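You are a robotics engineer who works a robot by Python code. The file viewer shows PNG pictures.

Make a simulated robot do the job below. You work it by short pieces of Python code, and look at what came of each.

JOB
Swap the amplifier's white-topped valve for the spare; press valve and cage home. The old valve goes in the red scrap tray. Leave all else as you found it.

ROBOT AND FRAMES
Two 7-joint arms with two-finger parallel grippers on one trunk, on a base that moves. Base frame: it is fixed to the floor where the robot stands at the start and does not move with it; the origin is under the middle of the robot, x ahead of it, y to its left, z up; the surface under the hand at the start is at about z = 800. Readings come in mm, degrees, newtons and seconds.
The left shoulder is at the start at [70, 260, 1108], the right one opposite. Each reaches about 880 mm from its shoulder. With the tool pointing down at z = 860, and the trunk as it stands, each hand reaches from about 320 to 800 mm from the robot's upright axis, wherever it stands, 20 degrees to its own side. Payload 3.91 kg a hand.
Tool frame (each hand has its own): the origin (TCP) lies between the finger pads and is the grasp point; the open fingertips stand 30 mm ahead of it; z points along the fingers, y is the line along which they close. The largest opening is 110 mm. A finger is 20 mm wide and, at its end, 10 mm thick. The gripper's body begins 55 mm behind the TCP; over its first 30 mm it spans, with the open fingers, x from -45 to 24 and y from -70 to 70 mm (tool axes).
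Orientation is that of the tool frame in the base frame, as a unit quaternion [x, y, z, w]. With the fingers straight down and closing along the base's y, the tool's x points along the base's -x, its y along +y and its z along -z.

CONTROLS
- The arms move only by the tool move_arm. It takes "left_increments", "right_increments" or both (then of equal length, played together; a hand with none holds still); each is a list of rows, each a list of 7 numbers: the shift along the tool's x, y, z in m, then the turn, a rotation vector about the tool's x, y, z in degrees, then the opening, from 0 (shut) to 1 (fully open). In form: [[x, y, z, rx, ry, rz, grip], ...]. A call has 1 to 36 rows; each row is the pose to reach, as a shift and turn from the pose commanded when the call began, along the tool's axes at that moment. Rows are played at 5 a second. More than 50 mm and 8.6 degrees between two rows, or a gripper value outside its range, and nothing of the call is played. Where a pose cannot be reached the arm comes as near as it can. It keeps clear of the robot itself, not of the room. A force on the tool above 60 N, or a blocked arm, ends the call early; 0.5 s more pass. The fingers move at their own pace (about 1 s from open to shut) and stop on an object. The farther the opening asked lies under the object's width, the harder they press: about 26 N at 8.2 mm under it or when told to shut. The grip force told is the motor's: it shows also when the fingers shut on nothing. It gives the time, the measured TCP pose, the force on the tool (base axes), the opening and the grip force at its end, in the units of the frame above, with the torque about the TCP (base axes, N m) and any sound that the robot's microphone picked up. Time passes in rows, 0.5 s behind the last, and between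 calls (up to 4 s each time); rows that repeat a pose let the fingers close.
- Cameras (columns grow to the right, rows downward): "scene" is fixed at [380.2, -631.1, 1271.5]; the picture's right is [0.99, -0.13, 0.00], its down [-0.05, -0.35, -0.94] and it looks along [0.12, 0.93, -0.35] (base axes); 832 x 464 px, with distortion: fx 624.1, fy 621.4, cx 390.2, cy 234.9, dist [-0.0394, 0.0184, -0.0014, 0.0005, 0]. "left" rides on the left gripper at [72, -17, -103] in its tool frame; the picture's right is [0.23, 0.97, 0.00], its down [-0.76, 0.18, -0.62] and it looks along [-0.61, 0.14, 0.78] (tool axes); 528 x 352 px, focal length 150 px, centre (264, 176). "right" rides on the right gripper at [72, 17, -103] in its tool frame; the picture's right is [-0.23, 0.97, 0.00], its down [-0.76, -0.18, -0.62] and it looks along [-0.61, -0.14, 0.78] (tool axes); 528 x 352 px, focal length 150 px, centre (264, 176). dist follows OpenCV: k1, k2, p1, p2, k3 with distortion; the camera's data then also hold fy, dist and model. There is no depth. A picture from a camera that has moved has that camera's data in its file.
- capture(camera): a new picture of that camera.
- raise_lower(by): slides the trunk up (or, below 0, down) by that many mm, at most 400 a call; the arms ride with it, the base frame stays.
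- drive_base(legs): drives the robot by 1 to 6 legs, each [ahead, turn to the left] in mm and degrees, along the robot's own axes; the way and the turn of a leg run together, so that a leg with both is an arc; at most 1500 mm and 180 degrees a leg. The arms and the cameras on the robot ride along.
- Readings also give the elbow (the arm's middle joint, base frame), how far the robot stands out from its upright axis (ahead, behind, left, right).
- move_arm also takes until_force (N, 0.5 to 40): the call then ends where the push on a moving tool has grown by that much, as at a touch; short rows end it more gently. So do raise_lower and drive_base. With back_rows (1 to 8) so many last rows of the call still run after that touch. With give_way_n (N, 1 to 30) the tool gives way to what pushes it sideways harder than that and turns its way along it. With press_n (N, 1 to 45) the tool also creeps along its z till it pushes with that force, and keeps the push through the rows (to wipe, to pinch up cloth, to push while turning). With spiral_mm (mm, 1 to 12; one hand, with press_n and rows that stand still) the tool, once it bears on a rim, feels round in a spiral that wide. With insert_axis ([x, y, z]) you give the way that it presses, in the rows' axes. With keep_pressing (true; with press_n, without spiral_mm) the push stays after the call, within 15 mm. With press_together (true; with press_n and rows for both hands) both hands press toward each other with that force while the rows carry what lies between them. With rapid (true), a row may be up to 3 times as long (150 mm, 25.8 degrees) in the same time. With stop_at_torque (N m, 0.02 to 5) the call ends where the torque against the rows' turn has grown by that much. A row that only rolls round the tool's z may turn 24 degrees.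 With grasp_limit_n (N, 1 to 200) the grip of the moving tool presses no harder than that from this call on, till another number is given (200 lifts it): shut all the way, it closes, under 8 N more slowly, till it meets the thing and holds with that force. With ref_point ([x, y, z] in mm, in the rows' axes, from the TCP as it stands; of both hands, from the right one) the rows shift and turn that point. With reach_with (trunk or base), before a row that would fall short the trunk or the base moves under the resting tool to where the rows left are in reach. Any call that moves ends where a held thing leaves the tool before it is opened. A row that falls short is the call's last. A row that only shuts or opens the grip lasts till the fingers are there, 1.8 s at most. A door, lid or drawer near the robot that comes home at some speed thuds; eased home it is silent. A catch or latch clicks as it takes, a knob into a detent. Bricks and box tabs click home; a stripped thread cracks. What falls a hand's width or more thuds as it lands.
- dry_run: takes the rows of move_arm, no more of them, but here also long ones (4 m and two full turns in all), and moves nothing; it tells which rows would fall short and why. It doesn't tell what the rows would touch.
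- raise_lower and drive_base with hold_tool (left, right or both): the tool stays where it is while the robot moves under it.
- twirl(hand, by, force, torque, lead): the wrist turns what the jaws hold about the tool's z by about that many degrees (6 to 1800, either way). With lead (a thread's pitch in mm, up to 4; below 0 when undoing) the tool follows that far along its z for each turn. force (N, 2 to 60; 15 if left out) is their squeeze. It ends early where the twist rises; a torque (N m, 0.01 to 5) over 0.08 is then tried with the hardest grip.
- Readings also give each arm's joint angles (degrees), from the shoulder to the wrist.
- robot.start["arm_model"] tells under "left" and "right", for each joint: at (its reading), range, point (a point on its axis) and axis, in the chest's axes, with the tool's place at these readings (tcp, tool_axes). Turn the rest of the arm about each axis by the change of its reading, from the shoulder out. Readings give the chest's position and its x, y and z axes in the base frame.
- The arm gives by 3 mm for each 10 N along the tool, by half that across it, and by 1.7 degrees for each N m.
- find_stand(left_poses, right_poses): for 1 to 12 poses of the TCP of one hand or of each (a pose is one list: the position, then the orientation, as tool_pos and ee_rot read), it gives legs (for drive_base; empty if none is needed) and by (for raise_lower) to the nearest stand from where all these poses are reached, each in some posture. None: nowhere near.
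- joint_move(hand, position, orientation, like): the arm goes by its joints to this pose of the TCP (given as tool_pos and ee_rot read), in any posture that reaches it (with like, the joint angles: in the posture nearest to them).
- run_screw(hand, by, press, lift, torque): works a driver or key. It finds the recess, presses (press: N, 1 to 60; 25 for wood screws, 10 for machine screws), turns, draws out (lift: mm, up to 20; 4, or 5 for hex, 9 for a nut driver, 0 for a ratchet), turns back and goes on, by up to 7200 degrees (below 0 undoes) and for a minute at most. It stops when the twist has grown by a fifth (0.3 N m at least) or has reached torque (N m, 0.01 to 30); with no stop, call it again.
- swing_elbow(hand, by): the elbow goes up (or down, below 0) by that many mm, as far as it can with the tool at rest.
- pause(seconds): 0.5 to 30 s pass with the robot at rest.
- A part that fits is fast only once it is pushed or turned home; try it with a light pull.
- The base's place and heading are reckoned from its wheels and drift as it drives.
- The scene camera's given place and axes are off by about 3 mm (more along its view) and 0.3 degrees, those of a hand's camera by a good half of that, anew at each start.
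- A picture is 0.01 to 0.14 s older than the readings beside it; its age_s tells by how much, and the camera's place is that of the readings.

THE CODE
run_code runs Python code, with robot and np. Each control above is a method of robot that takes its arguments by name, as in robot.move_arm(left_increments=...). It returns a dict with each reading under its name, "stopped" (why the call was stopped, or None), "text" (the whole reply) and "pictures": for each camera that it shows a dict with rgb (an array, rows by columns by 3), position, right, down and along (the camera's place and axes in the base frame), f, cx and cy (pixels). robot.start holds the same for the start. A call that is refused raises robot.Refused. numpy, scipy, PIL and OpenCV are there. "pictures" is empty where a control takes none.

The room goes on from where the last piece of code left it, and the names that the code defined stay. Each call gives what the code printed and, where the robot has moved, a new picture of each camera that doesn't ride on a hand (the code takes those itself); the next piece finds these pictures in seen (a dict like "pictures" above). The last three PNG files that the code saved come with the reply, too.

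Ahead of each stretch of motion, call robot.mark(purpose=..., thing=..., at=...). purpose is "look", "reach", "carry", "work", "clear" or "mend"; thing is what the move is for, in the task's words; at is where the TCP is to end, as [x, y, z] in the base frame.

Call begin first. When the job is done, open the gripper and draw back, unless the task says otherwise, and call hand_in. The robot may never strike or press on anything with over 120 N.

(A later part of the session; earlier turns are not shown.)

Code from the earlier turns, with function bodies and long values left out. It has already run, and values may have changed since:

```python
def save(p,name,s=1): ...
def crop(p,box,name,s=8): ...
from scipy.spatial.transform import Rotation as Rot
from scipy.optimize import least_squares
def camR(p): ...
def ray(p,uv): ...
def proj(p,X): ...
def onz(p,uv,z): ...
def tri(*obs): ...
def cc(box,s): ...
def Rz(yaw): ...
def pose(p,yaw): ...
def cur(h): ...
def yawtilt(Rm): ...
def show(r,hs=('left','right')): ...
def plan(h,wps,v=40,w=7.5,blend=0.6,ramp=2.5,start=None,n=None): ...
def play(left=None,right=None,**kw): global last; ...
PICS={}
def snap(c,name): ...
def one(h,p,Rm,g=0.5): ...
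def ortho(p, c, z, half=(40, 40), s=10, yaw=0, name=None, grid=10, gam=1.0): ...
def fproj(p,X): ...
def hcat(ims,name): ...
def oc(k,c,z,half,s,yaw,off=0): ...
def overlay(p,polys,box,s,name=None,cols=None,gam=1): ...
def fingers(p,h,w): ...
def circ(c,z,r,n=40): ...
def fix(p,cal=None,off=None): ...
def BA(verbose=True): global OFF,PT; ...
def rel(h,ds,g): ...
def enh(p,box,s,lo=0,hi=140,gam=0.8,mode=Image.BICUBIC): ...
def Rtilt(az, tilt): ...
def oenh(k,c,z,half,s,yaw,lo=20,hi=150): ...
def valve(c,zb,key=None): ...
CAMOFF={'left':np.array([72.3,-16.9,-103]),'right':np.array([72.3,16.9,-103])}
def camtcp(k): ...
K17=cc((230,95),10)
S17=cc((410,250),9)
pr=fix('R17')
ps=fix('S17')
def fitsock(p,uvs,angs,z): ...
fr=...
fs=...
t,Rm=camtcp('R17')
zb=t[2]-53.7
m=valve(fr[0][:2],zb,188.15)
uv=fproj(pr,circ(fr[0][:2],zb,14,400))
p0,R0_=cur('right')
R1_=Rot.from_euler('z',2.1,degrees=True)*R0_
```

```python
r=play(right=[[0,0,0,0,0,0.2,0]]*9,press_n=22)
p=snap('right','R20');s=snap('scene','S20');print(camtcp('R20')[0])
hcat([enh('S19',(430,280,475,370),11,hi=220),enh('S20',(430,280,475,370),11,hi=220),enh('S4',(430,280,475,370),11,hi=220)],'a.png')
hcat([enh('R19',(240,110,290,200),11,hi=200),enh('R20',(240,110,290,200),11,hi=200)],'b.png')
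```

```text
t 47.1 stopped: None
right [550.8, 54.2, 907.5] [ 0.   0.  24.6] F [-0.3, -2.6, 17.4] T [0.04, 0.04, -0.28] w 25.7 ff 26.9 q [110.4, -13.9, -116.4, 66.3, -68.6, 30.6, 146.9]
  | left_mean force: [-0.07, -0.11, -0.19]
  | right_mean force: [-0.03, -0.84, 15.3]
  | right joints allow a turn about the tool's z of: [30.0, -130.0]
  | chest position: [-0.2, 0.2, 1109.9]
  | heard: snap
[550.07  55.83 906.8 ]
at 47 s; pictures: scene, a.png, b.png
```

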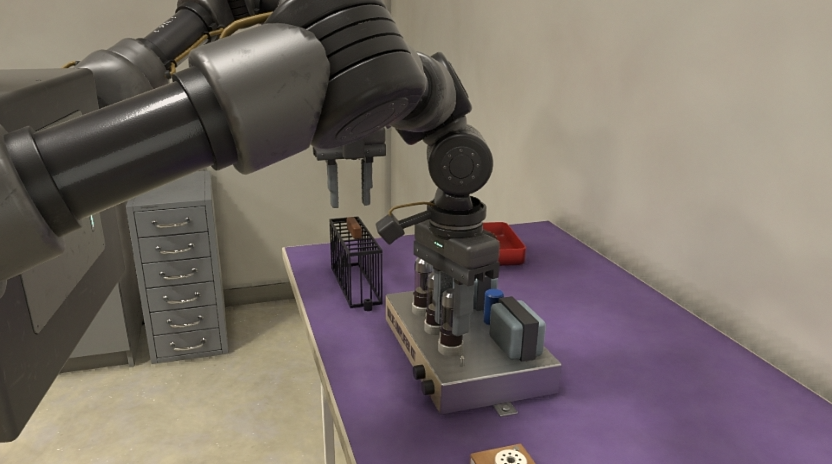

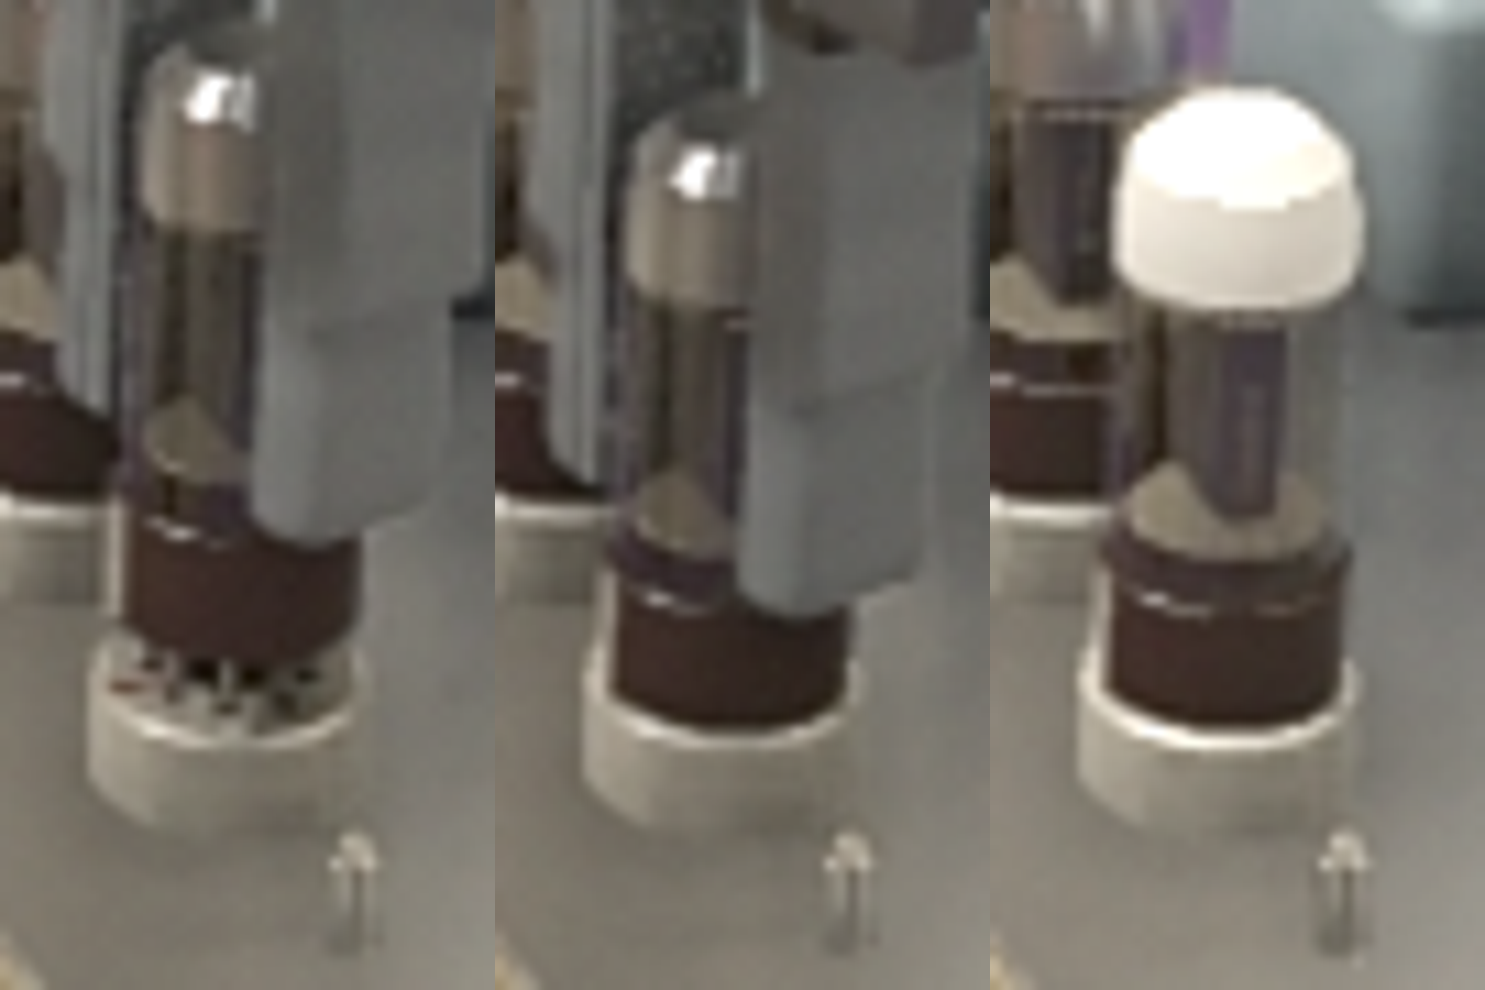

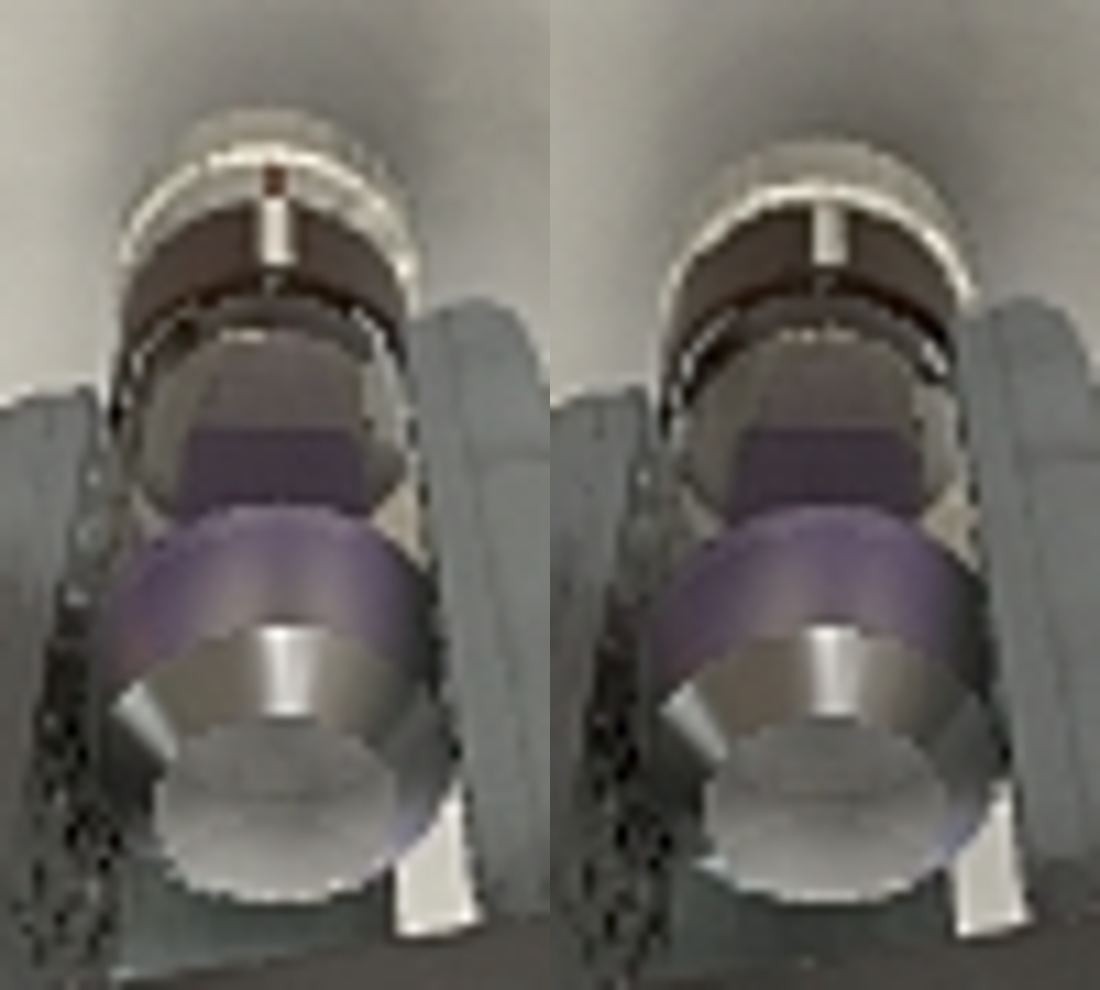

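```python
r=robot.capture(camera='scene');print(r['text'])
```

```text
taken
at 47 s; pictures: none, as the robot has not moved
```

```python
robot.mark(purpose='work',thing='spare valve, light test pull',at=[550.8,55,908])
r=play(right=[[0,0,-z/1000,0,0,min(0.4,z*0.4),0] for z in np.arange(0.6,7.3,0.6)],until_force=3)
p=snap('right','R21');s=snap('scene','S21');print(camtcp('R21')[0])
hcat([enh('S20',(430,280,475,370),11,hi=220),enh('S21',(430,280,475,370),11,hi=220),enh('S4',(430,280,475,370),11,hi=220)],'a.png')
```

```text
t 49.7 stopped: None
right [550.8, 54.1, 907.5] [ 0.09 -0.14 24.49] F [-0.5, -0.8, 3.1] T [0.03, -0.03, -0.13] w 25.7 ff 25.6 q [110.5, -13.6, -115.9, 66.9, -68.7, 30.2, 147.3]
  | right joints allow a turn about the tool's z of: [30.0, -130.0]
  | chest position: [0.4, 1.0, 1108.3]
[550.16  55.93 906.85]
at 50 s; pictures: scene, a.png
```

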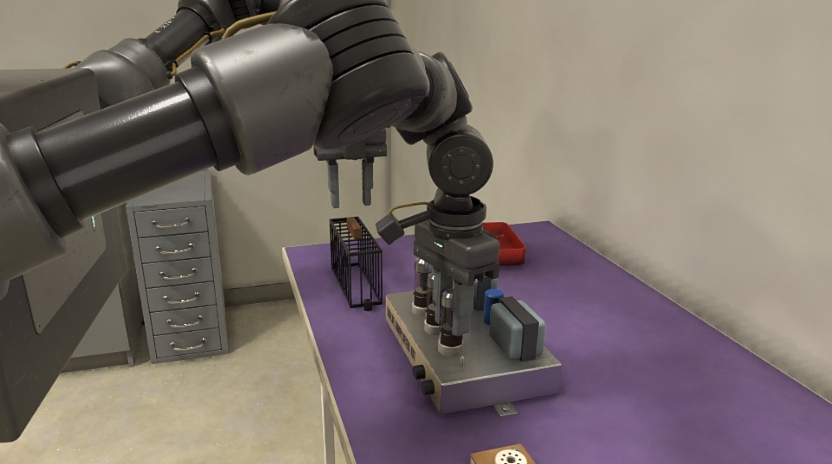

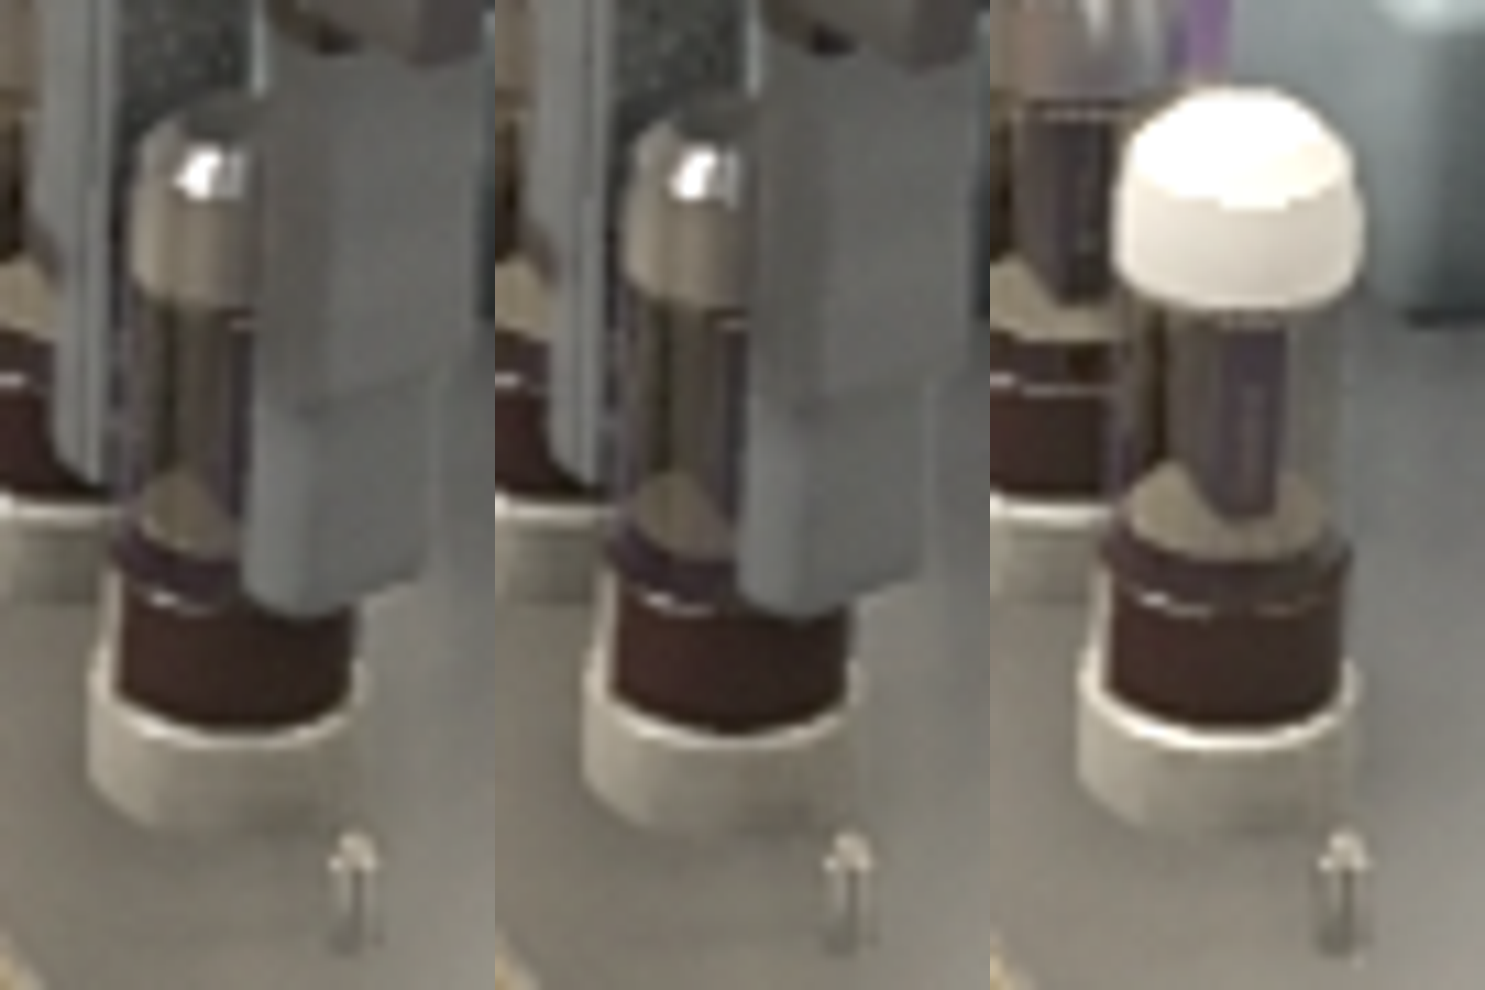

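```python
r=play(right=[[0,0,-z/1000,0,0,0.1,0] for z in (1.2,2.4,3.5)])
p=snap('right','R22');s=snap('scene','S22');print(camtcp('R22')[0])
hcat([enh('S20',(430,280,475,370),11,hi=220),enh('S22',(430,280,475,370),11,hi=220),enh('S4',(430,280,475,370),11,hi=220)],'a.png')
```

```text
t 50.5 stopped: None
right [550.9, 54.2, 907.5] [ 0.11 -0.02 24.49] F [-0.9, -1.2, -7.6] T [0.01, 0.04, -0.1] w 25.7 ff 26.0 q [110.5, -13.7, -115.9, 66.9, -68.9, 30.3, 147.3]
  | right joints allow a turn about the tool's z of: [30.0, -130.0]
  | chest position: [0.2, 0.5, 1108.4]
[551.56  55.89 907.6 ]
at 51 s; pictures: scene, a.png
```

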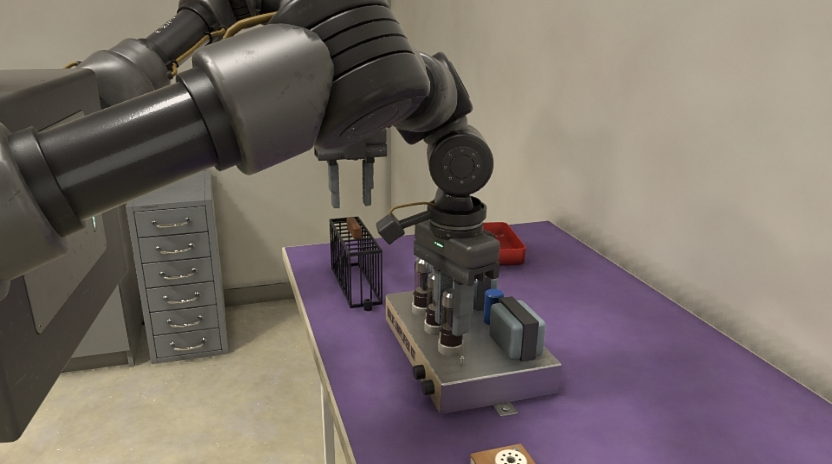

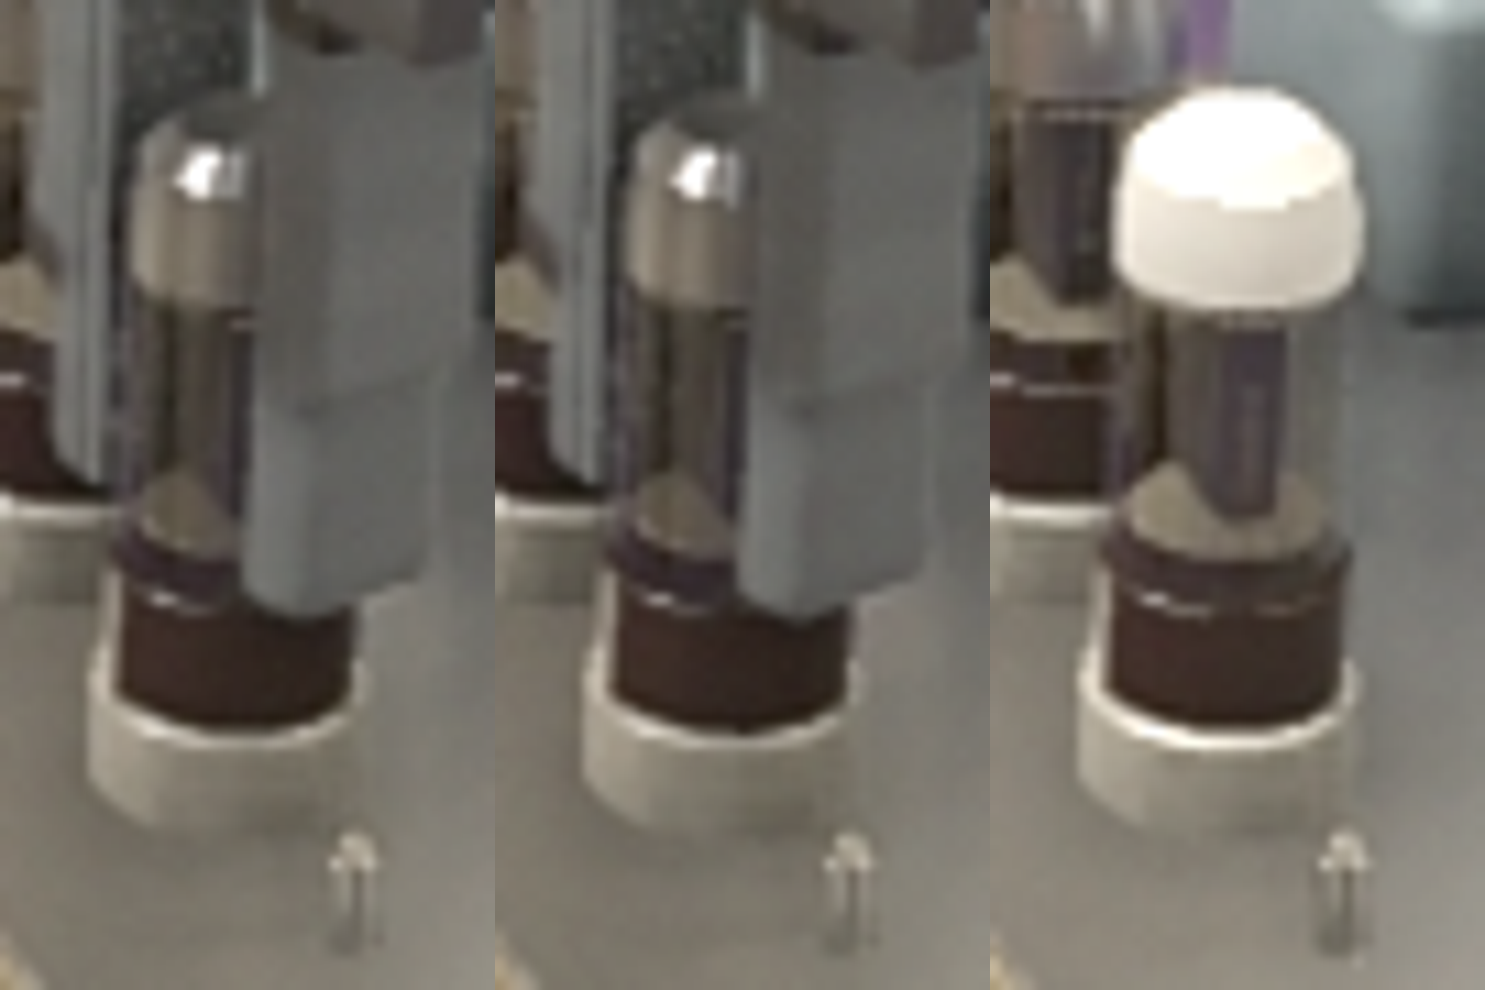

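```python
robot.mark(purpose='clear',thing='spare valve',at=[560,-190,1000])
r=play(right=[[0,0,0.002,0,0,0,0.34]]*2)
p0,R0_=cur('right')
if r['right_gripper_width']>33:
    r=play(right=plan('right',[(p0+[0,0,88],R0_,0.34),([560,-190,1000],Rz(5),0.6)],blend=0.4))
p=snap('right','R23');s=snap('scene','S23');l=snap('left','L23');show(r,['left']);print(camtcp('L23')[0],camtcp('L13')[0],camtcp('L5')[0],camtcp('L6')[0],camtcp('L2')[0])
def toolpic(k):
    # picture with its camera placed in a frame with the TCP at the origin, tool upright, yaw -90
    p=dict(PICS[k]);Rm=Rz(-90);c=p['cam']
    ref=[PICS[j] for j in PICS if PICS[j]['cam']==c]
    for ax in('right','down','along'):p[ax]=Rm.apply(np.mean([q['tcp'][c][1].inv().apply(q[ax]) for q in ref[:10]],0))
    p['position']=Rm.apply(CAMOFF[c]);return fix(p)
hcat([ortho(toolpic('L2'),(0,0),-36,(35,100),5,0,gam=0.7),ortho(toolpic('L6'),(0,0),-36,(35,100),5,0,gam=0.7),ortho(toolpic('L23'),(0,0),-36-46,(35,100),5,0,gam=0.7)],'a.png')
hcat([enh('S23',(400,245,480,375),8,hi=230),enh('S4',(400,245,480,375),8,hi=230)],'b.png')
save(p,'c.png',2)
```

```text
t 51.2 stopped: None
right [551.3, 56.0, 910.0] [ 0.11 -0.02 24.49] F [-0.4, 0.8, -0.8] T [-0.02, -0.01, 0.0] w 37.7 ff 0.0 q [110.6, -13.9, -116.0, 66.4, -69.0, 30.7, 147.0]
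  | right joints allow a turn about the tool's z of: [30.0, -130.0]
  | chest position: [-0.2, 0.6, 1108.6]
t 53.8 stopped: None
right [559.6, -190.7, 1000.1] [-0.11  0.12  5.27] F [0.0, -0.4, -0.2] T [-0.01, 0.04, 0.01] w 65.8 ff 0.1 q [123.0, 19.4, -117.8, 90.4, -74.1, 30.7, 152.5]
  | right joints allow a turn about the tool's z of: [20.0, -330.0]
  | chest position: [0.4, -0.8, 1108.6]
t 53.8 stopped: None
left [448.3, 360.4, 976.3] [  0.    0.  -82.3] F [-0.7, 0.6, 0.2] T [0.01, 0.0, 0.02] w 41.7 ff 0.1 q [134.0, 48.5, -127.3, 119.4, -74.5, 22.9, 72.4]
  | right joints allow a turn about the tool's z of: [20.0, -330.0]
  | chest position: [0.4, -0.8, 1108.6]
[447.54 360.62 976.5 ] [447.93 360.99 976.7 ] [451.61 359.61 929.04] [450.51 360.41 928.84] [542.87 111.3  973.47]
at 54 s; pictures: scene, a.png, b.png, c.png
```

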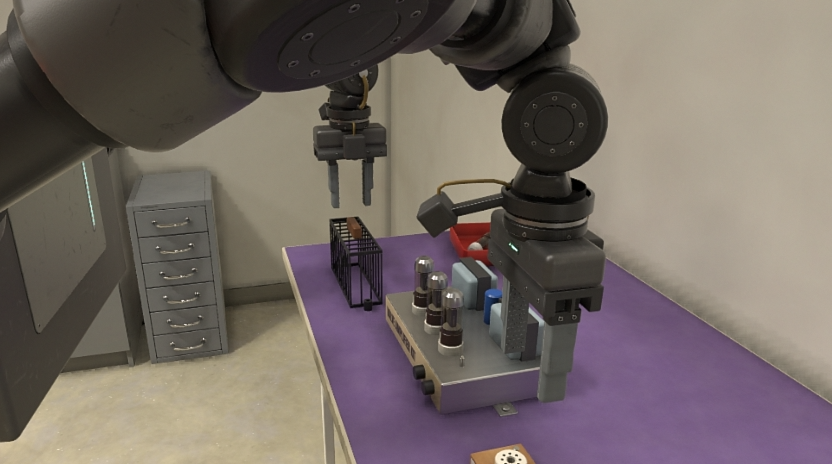

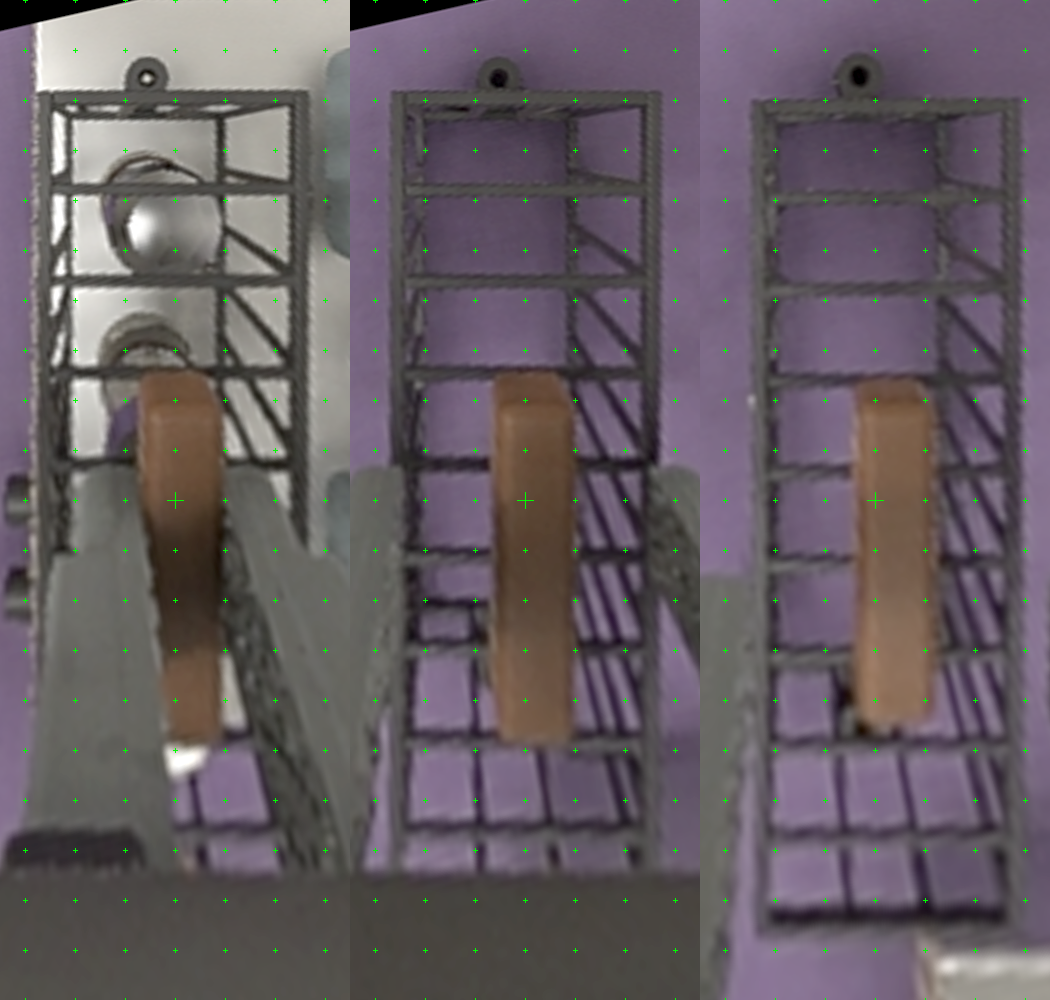

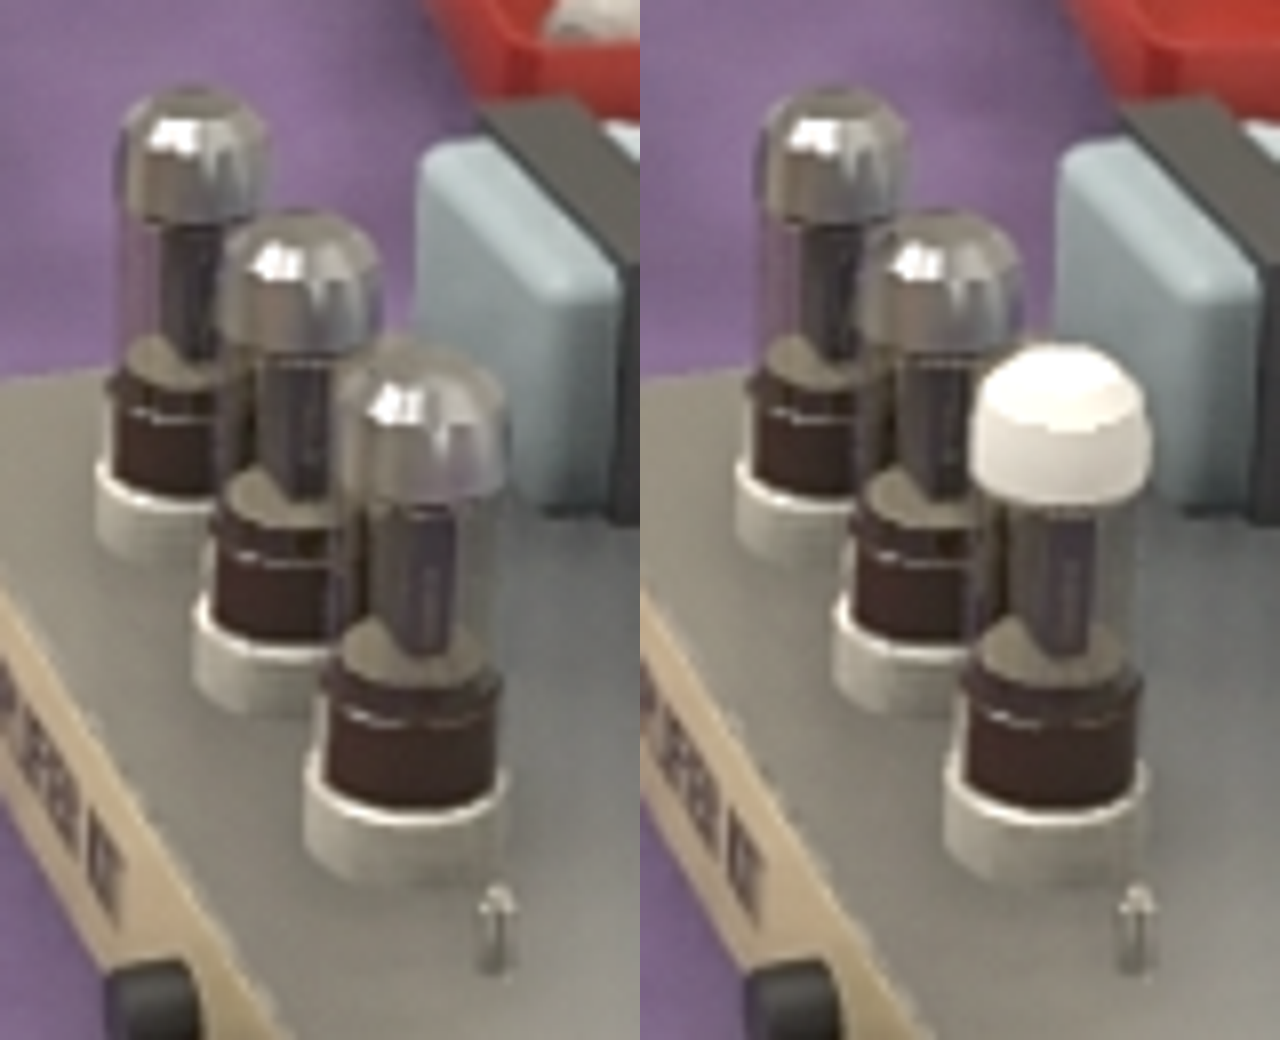

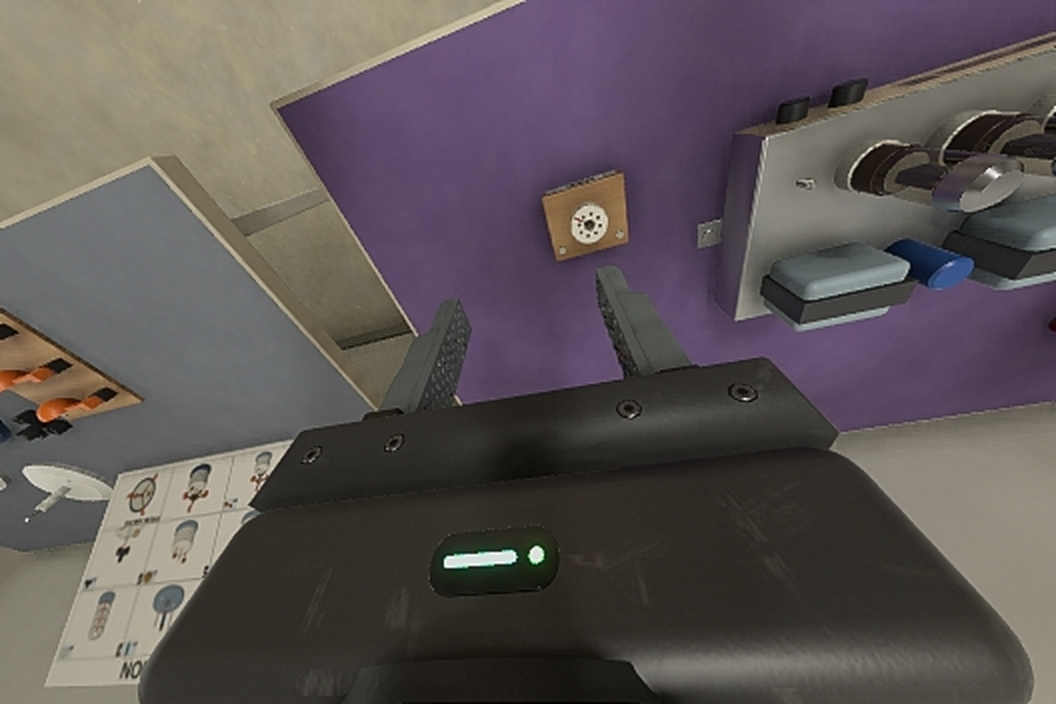

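```python
robot.mark(purpose='reach',thing='cage',at=[450.8,359.6,929.5])
rows=plan('left',[([450.7,359.6,929.5],Rz(-81.82),0.25)],v=18,start=(np.array([448,360.8,976.2]),Rz(-82.22)))
rows+=[rows[-1][:6]+[0.0]]
r=play(left=rows)
l=snap('left','L24');print(camtcp('L24')[0])
hcat([ortho(toolpic(k),(0,20),-36,(35,80),7,0,gam=0.7) for k in('L2','L5','L24')],'a.png')
```

```text
t 56.0 stopped: None
left [450.3, 359.2, 929.4] [ -0.16   0.01 -81.72] F [-0.8, 0.8, 0.0] T [-0.04, 0.03, -0.02] w 13.5 ff 26.8 q [127.5, 49.0, -127.9, 119.8, -71.5, 16.7, 73.7]
  | left joints allow a turn about the tool's z of: [240.0, -100.0]
  | chest position: [0.5, -0.5, 1108.6]
[449.84 361.16 928.94]
at 56 s; pictures: scene, a.png
```

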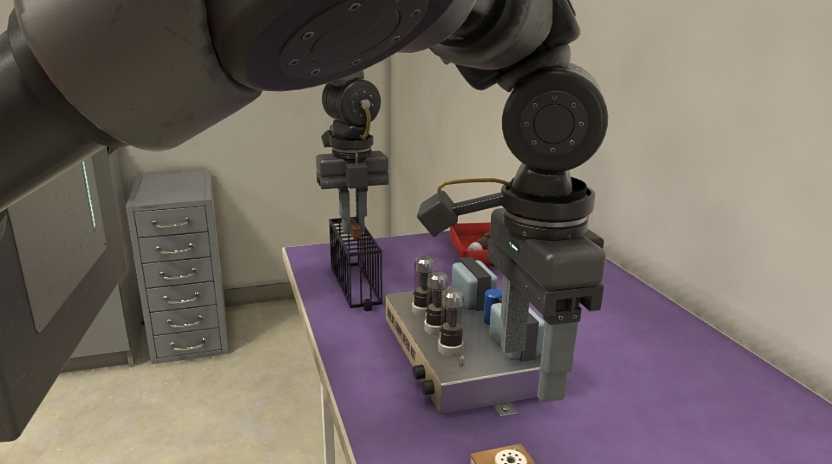

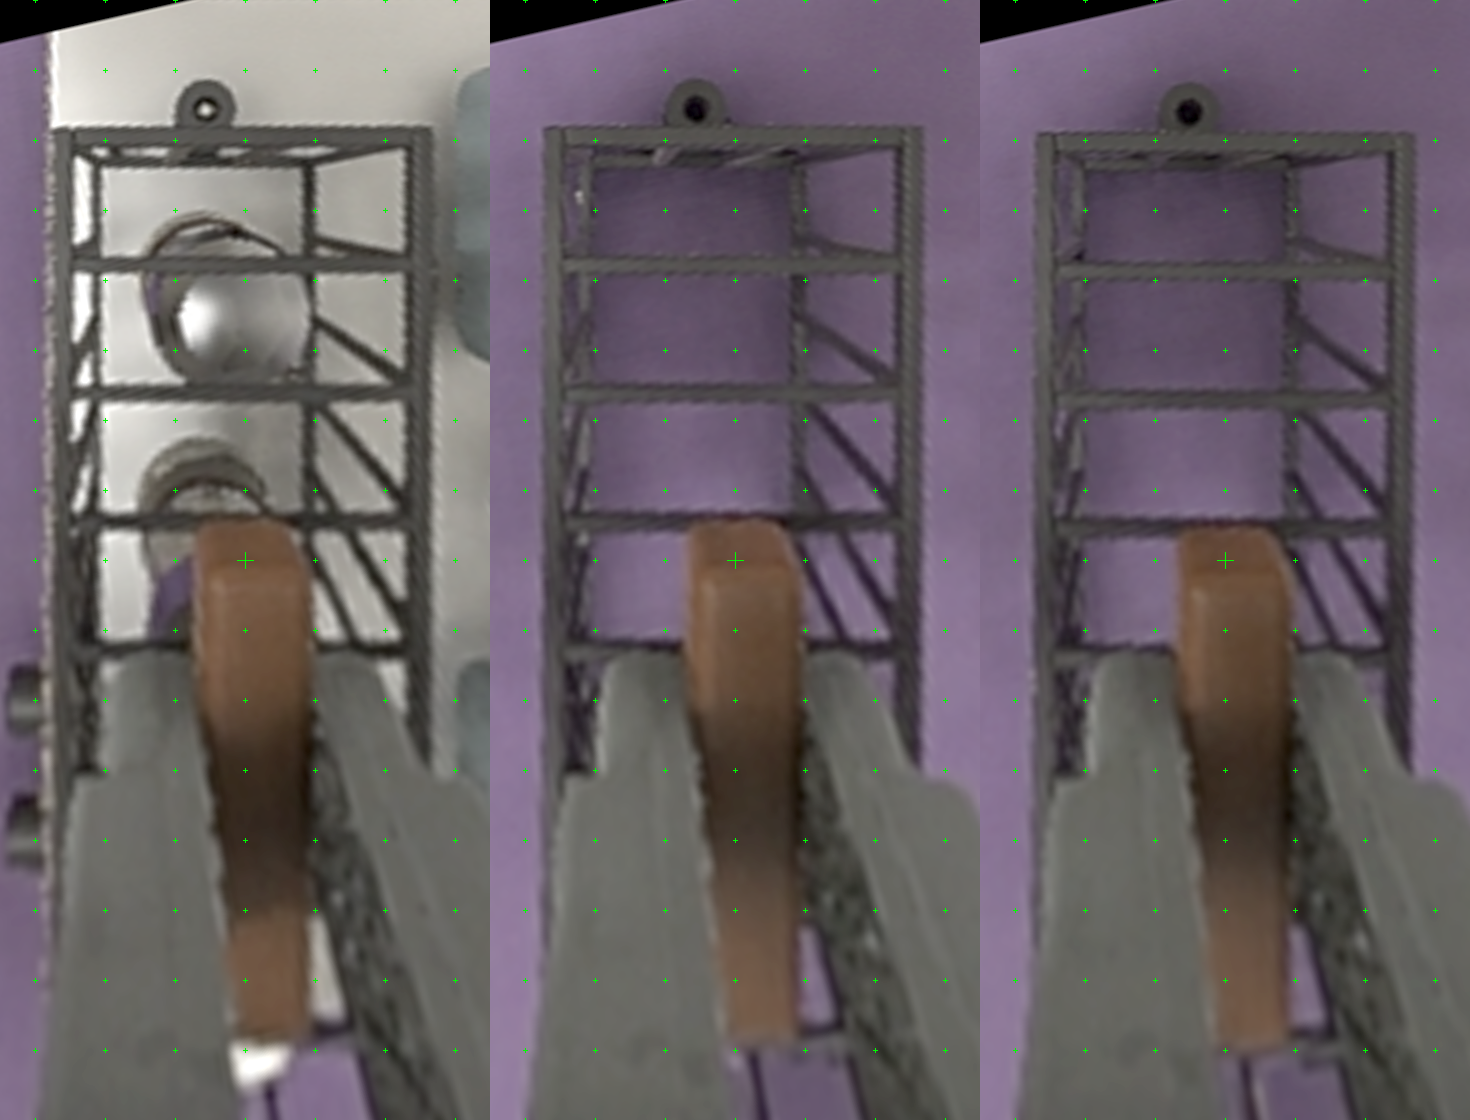

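```python
robot.mark(purpose='carry',thing='cage',at=[542.5,111.5,995])
st=(np.array([450.2,360.3,929.2]),cur('left')[1])
Rh=Rot.from_euler('xyz',[-0.08,0.05,0],degrees=True)*Rz(-81.8)
rows=plan('left',[([451,358,1000],Rh,0),([468,312,1095],Rh,0),([542.5,111.5,1095],Rh,0),([542.5,111.5,996],Rh,0)],v=32,blend=0.45,start=st)
print(robot.dry_run(left_increments=rows)['text'])
r=play(left=rows)
l=snap('left','L25');snap('scene','S25');snap('right','R25');print(camtcp('L25')[0])
hcat([ortho(toolpic(k),(0,60),-120,(40,70),8,0,gam=0.7) for k in('L2','L25')],'a.png')
hcat([enh(k,(435,325,490,380),10,hi=180) for k in('S0','S25','S23')],'b.png')
hcat([enh(k,(385,65,445,125),12,hi=180) for k in('R25','R23')],'c.png')
```

```text
every row is in reach
t 60.1 stopped: None
left [540.8, 110.0, 996.1] [  0.15  -0.17 -81.81] F [-0.5, -0.9, -2.5] T [-0.04, -0.01, -0.01] w 13.5 ff 26.0 q [125.5, 10.1, -120.0, 93.0, -65.0, 33.4, 89.4]
  | left joints allow a turn about the tool's z of: [270.0, -90.0]
  | chest position: [-0.3, 0.2, 1108.0]
[541.44 109.37 996.66]
at 60 s; pictures: scene, a.png, b.png, c.png
```

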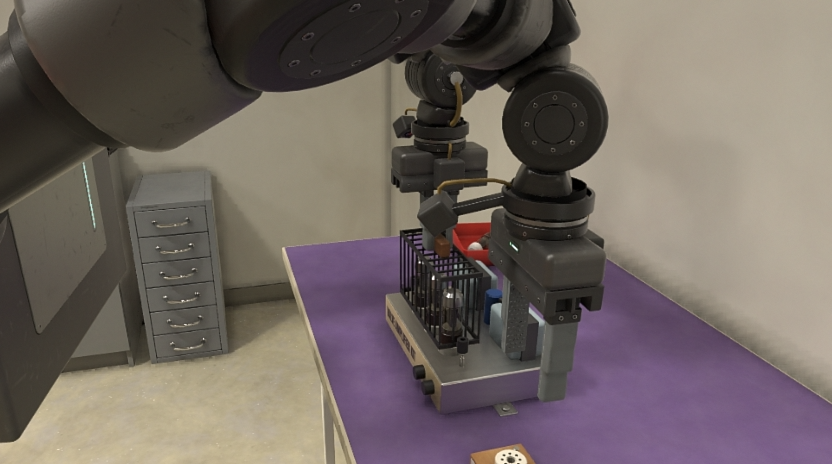

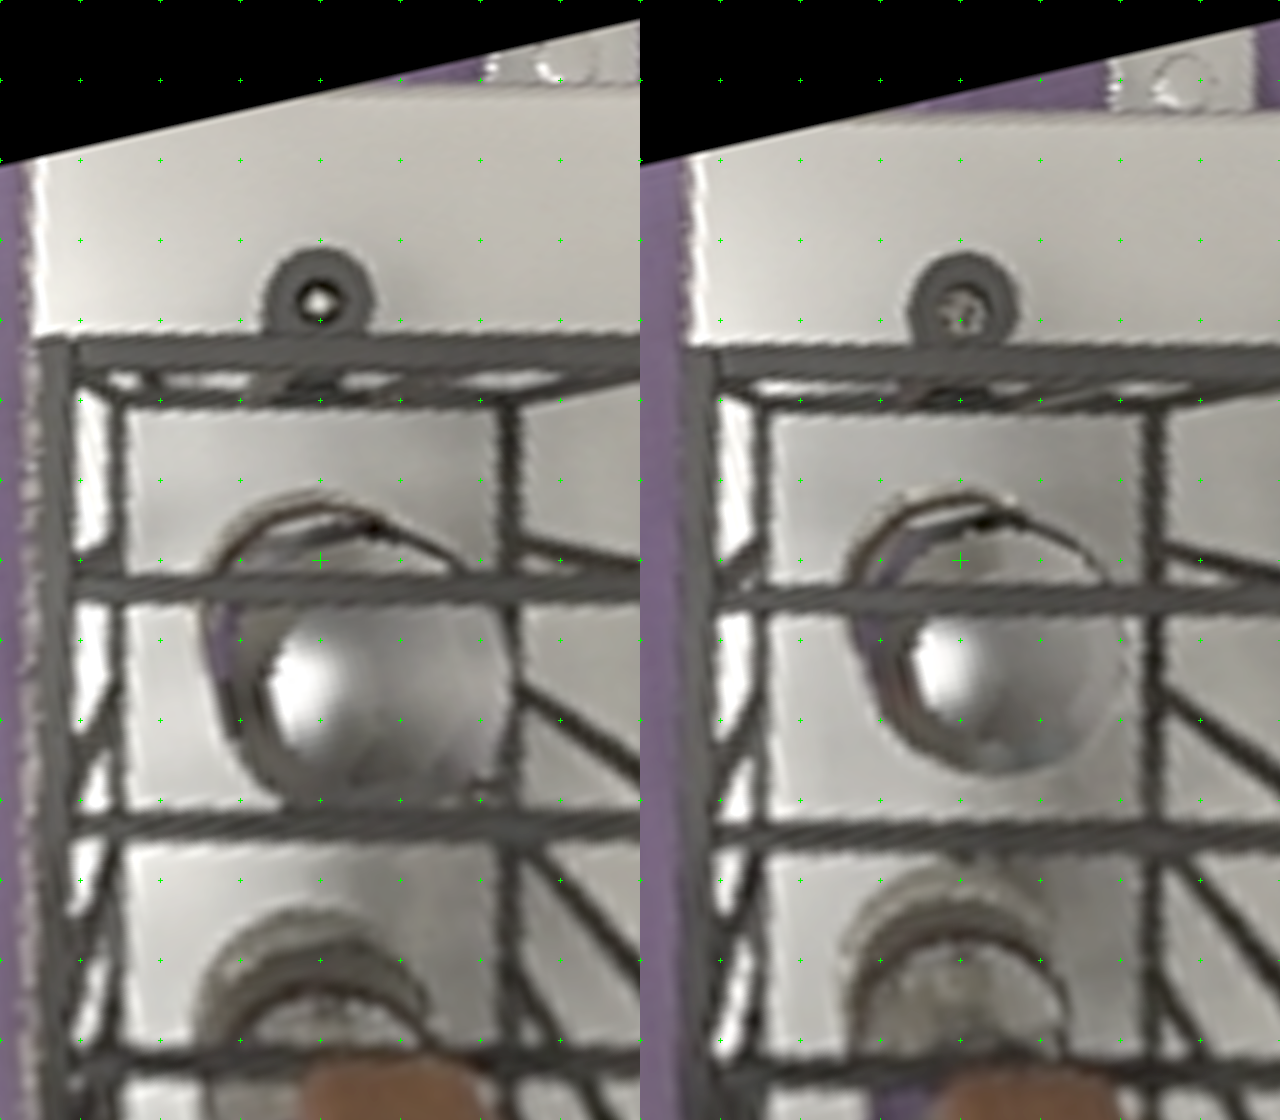

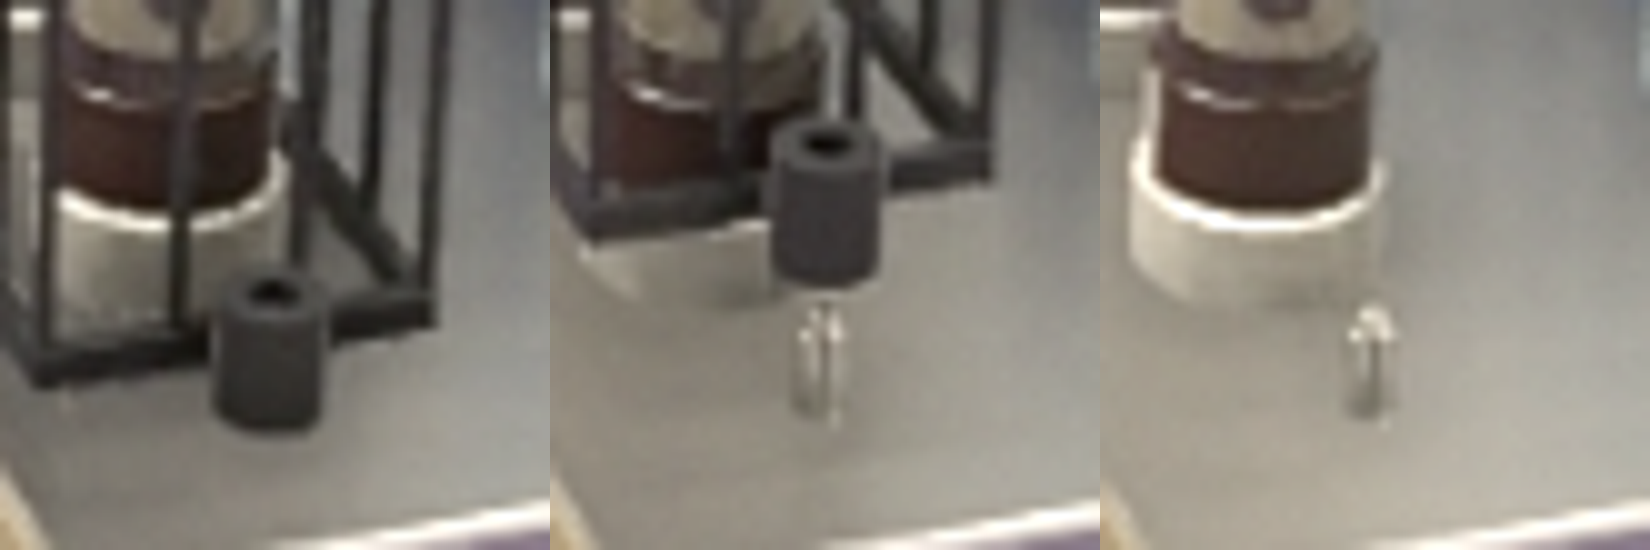

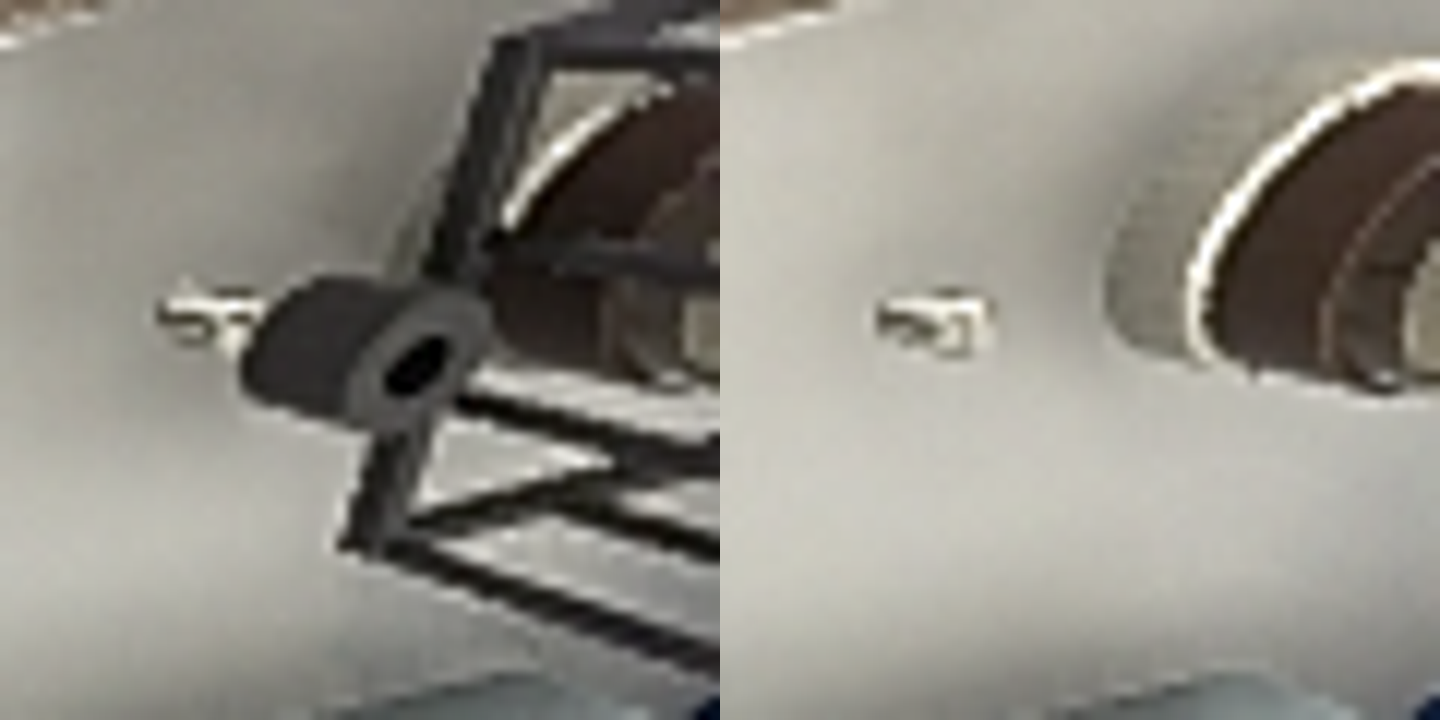

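```python
S10=cc((435,325),10);ps=fix('S0')
X0=onz(ps,S10(272,292),859.2)
for dz in (21,22,23):print(dz,onz(ps,S10(276,146),859.2+dz)-X0)
R12=cc((385,65),12);pr=fix('R25')
print('right cam: post foot',onz(pr,R12(172,308),841),'tip',onz(pr,R12(990-720,326),856),'sleeve',[onz(pr,R12(418,363),859.2+dz) for dz in(21,22,23)])
hcat([ortho(toolpic('L2'),(20,85),-133.5,(70,40),6,0,gam=0.7),ortho(toolpic('L25'),(20,85),-133.5-22,(70,40),6,0,gam=0.7)],'a.png')
hcat([ortho(toolpic('L2'),(0,92),-118,(12,12),20,0,gam=0.7,grid=2),ortho(toolpic('L25'),(0,92),-118,(12,12),20,0,gam=0.7,grid=2),ortho(toolpic('L25'),(0,92),-118-22,(12,12),20,0,gam=0.7,grid=2)],'b.png')
hcat([enh(k,(392,222,442,312),10,hi=180) for k in('S0','S25')],'c.png')
print(fproj(ps,PT['cFL']),fproj(ps,PT['cFL']+[0,0,22]))
```

```text
21 [-0.53 -0.65 21.  ]
22 [-0.97 -2.3  22.  ]
23 [-1.41 -3.94 23.  ]
right cam: post foot [555.81  17.12 841.  ] tip [555.51  18.27 856.  ] sleeve [array([554.87,  16.49, 880.2 ]), array([554.56,  15.61, 881.2 ]), array([554.26,  14.72, 882.2 ])]
[[399.88 244.16]] [[399.94 229.71]]
at 60 s; pictures: a.png, b.png, c.png
```

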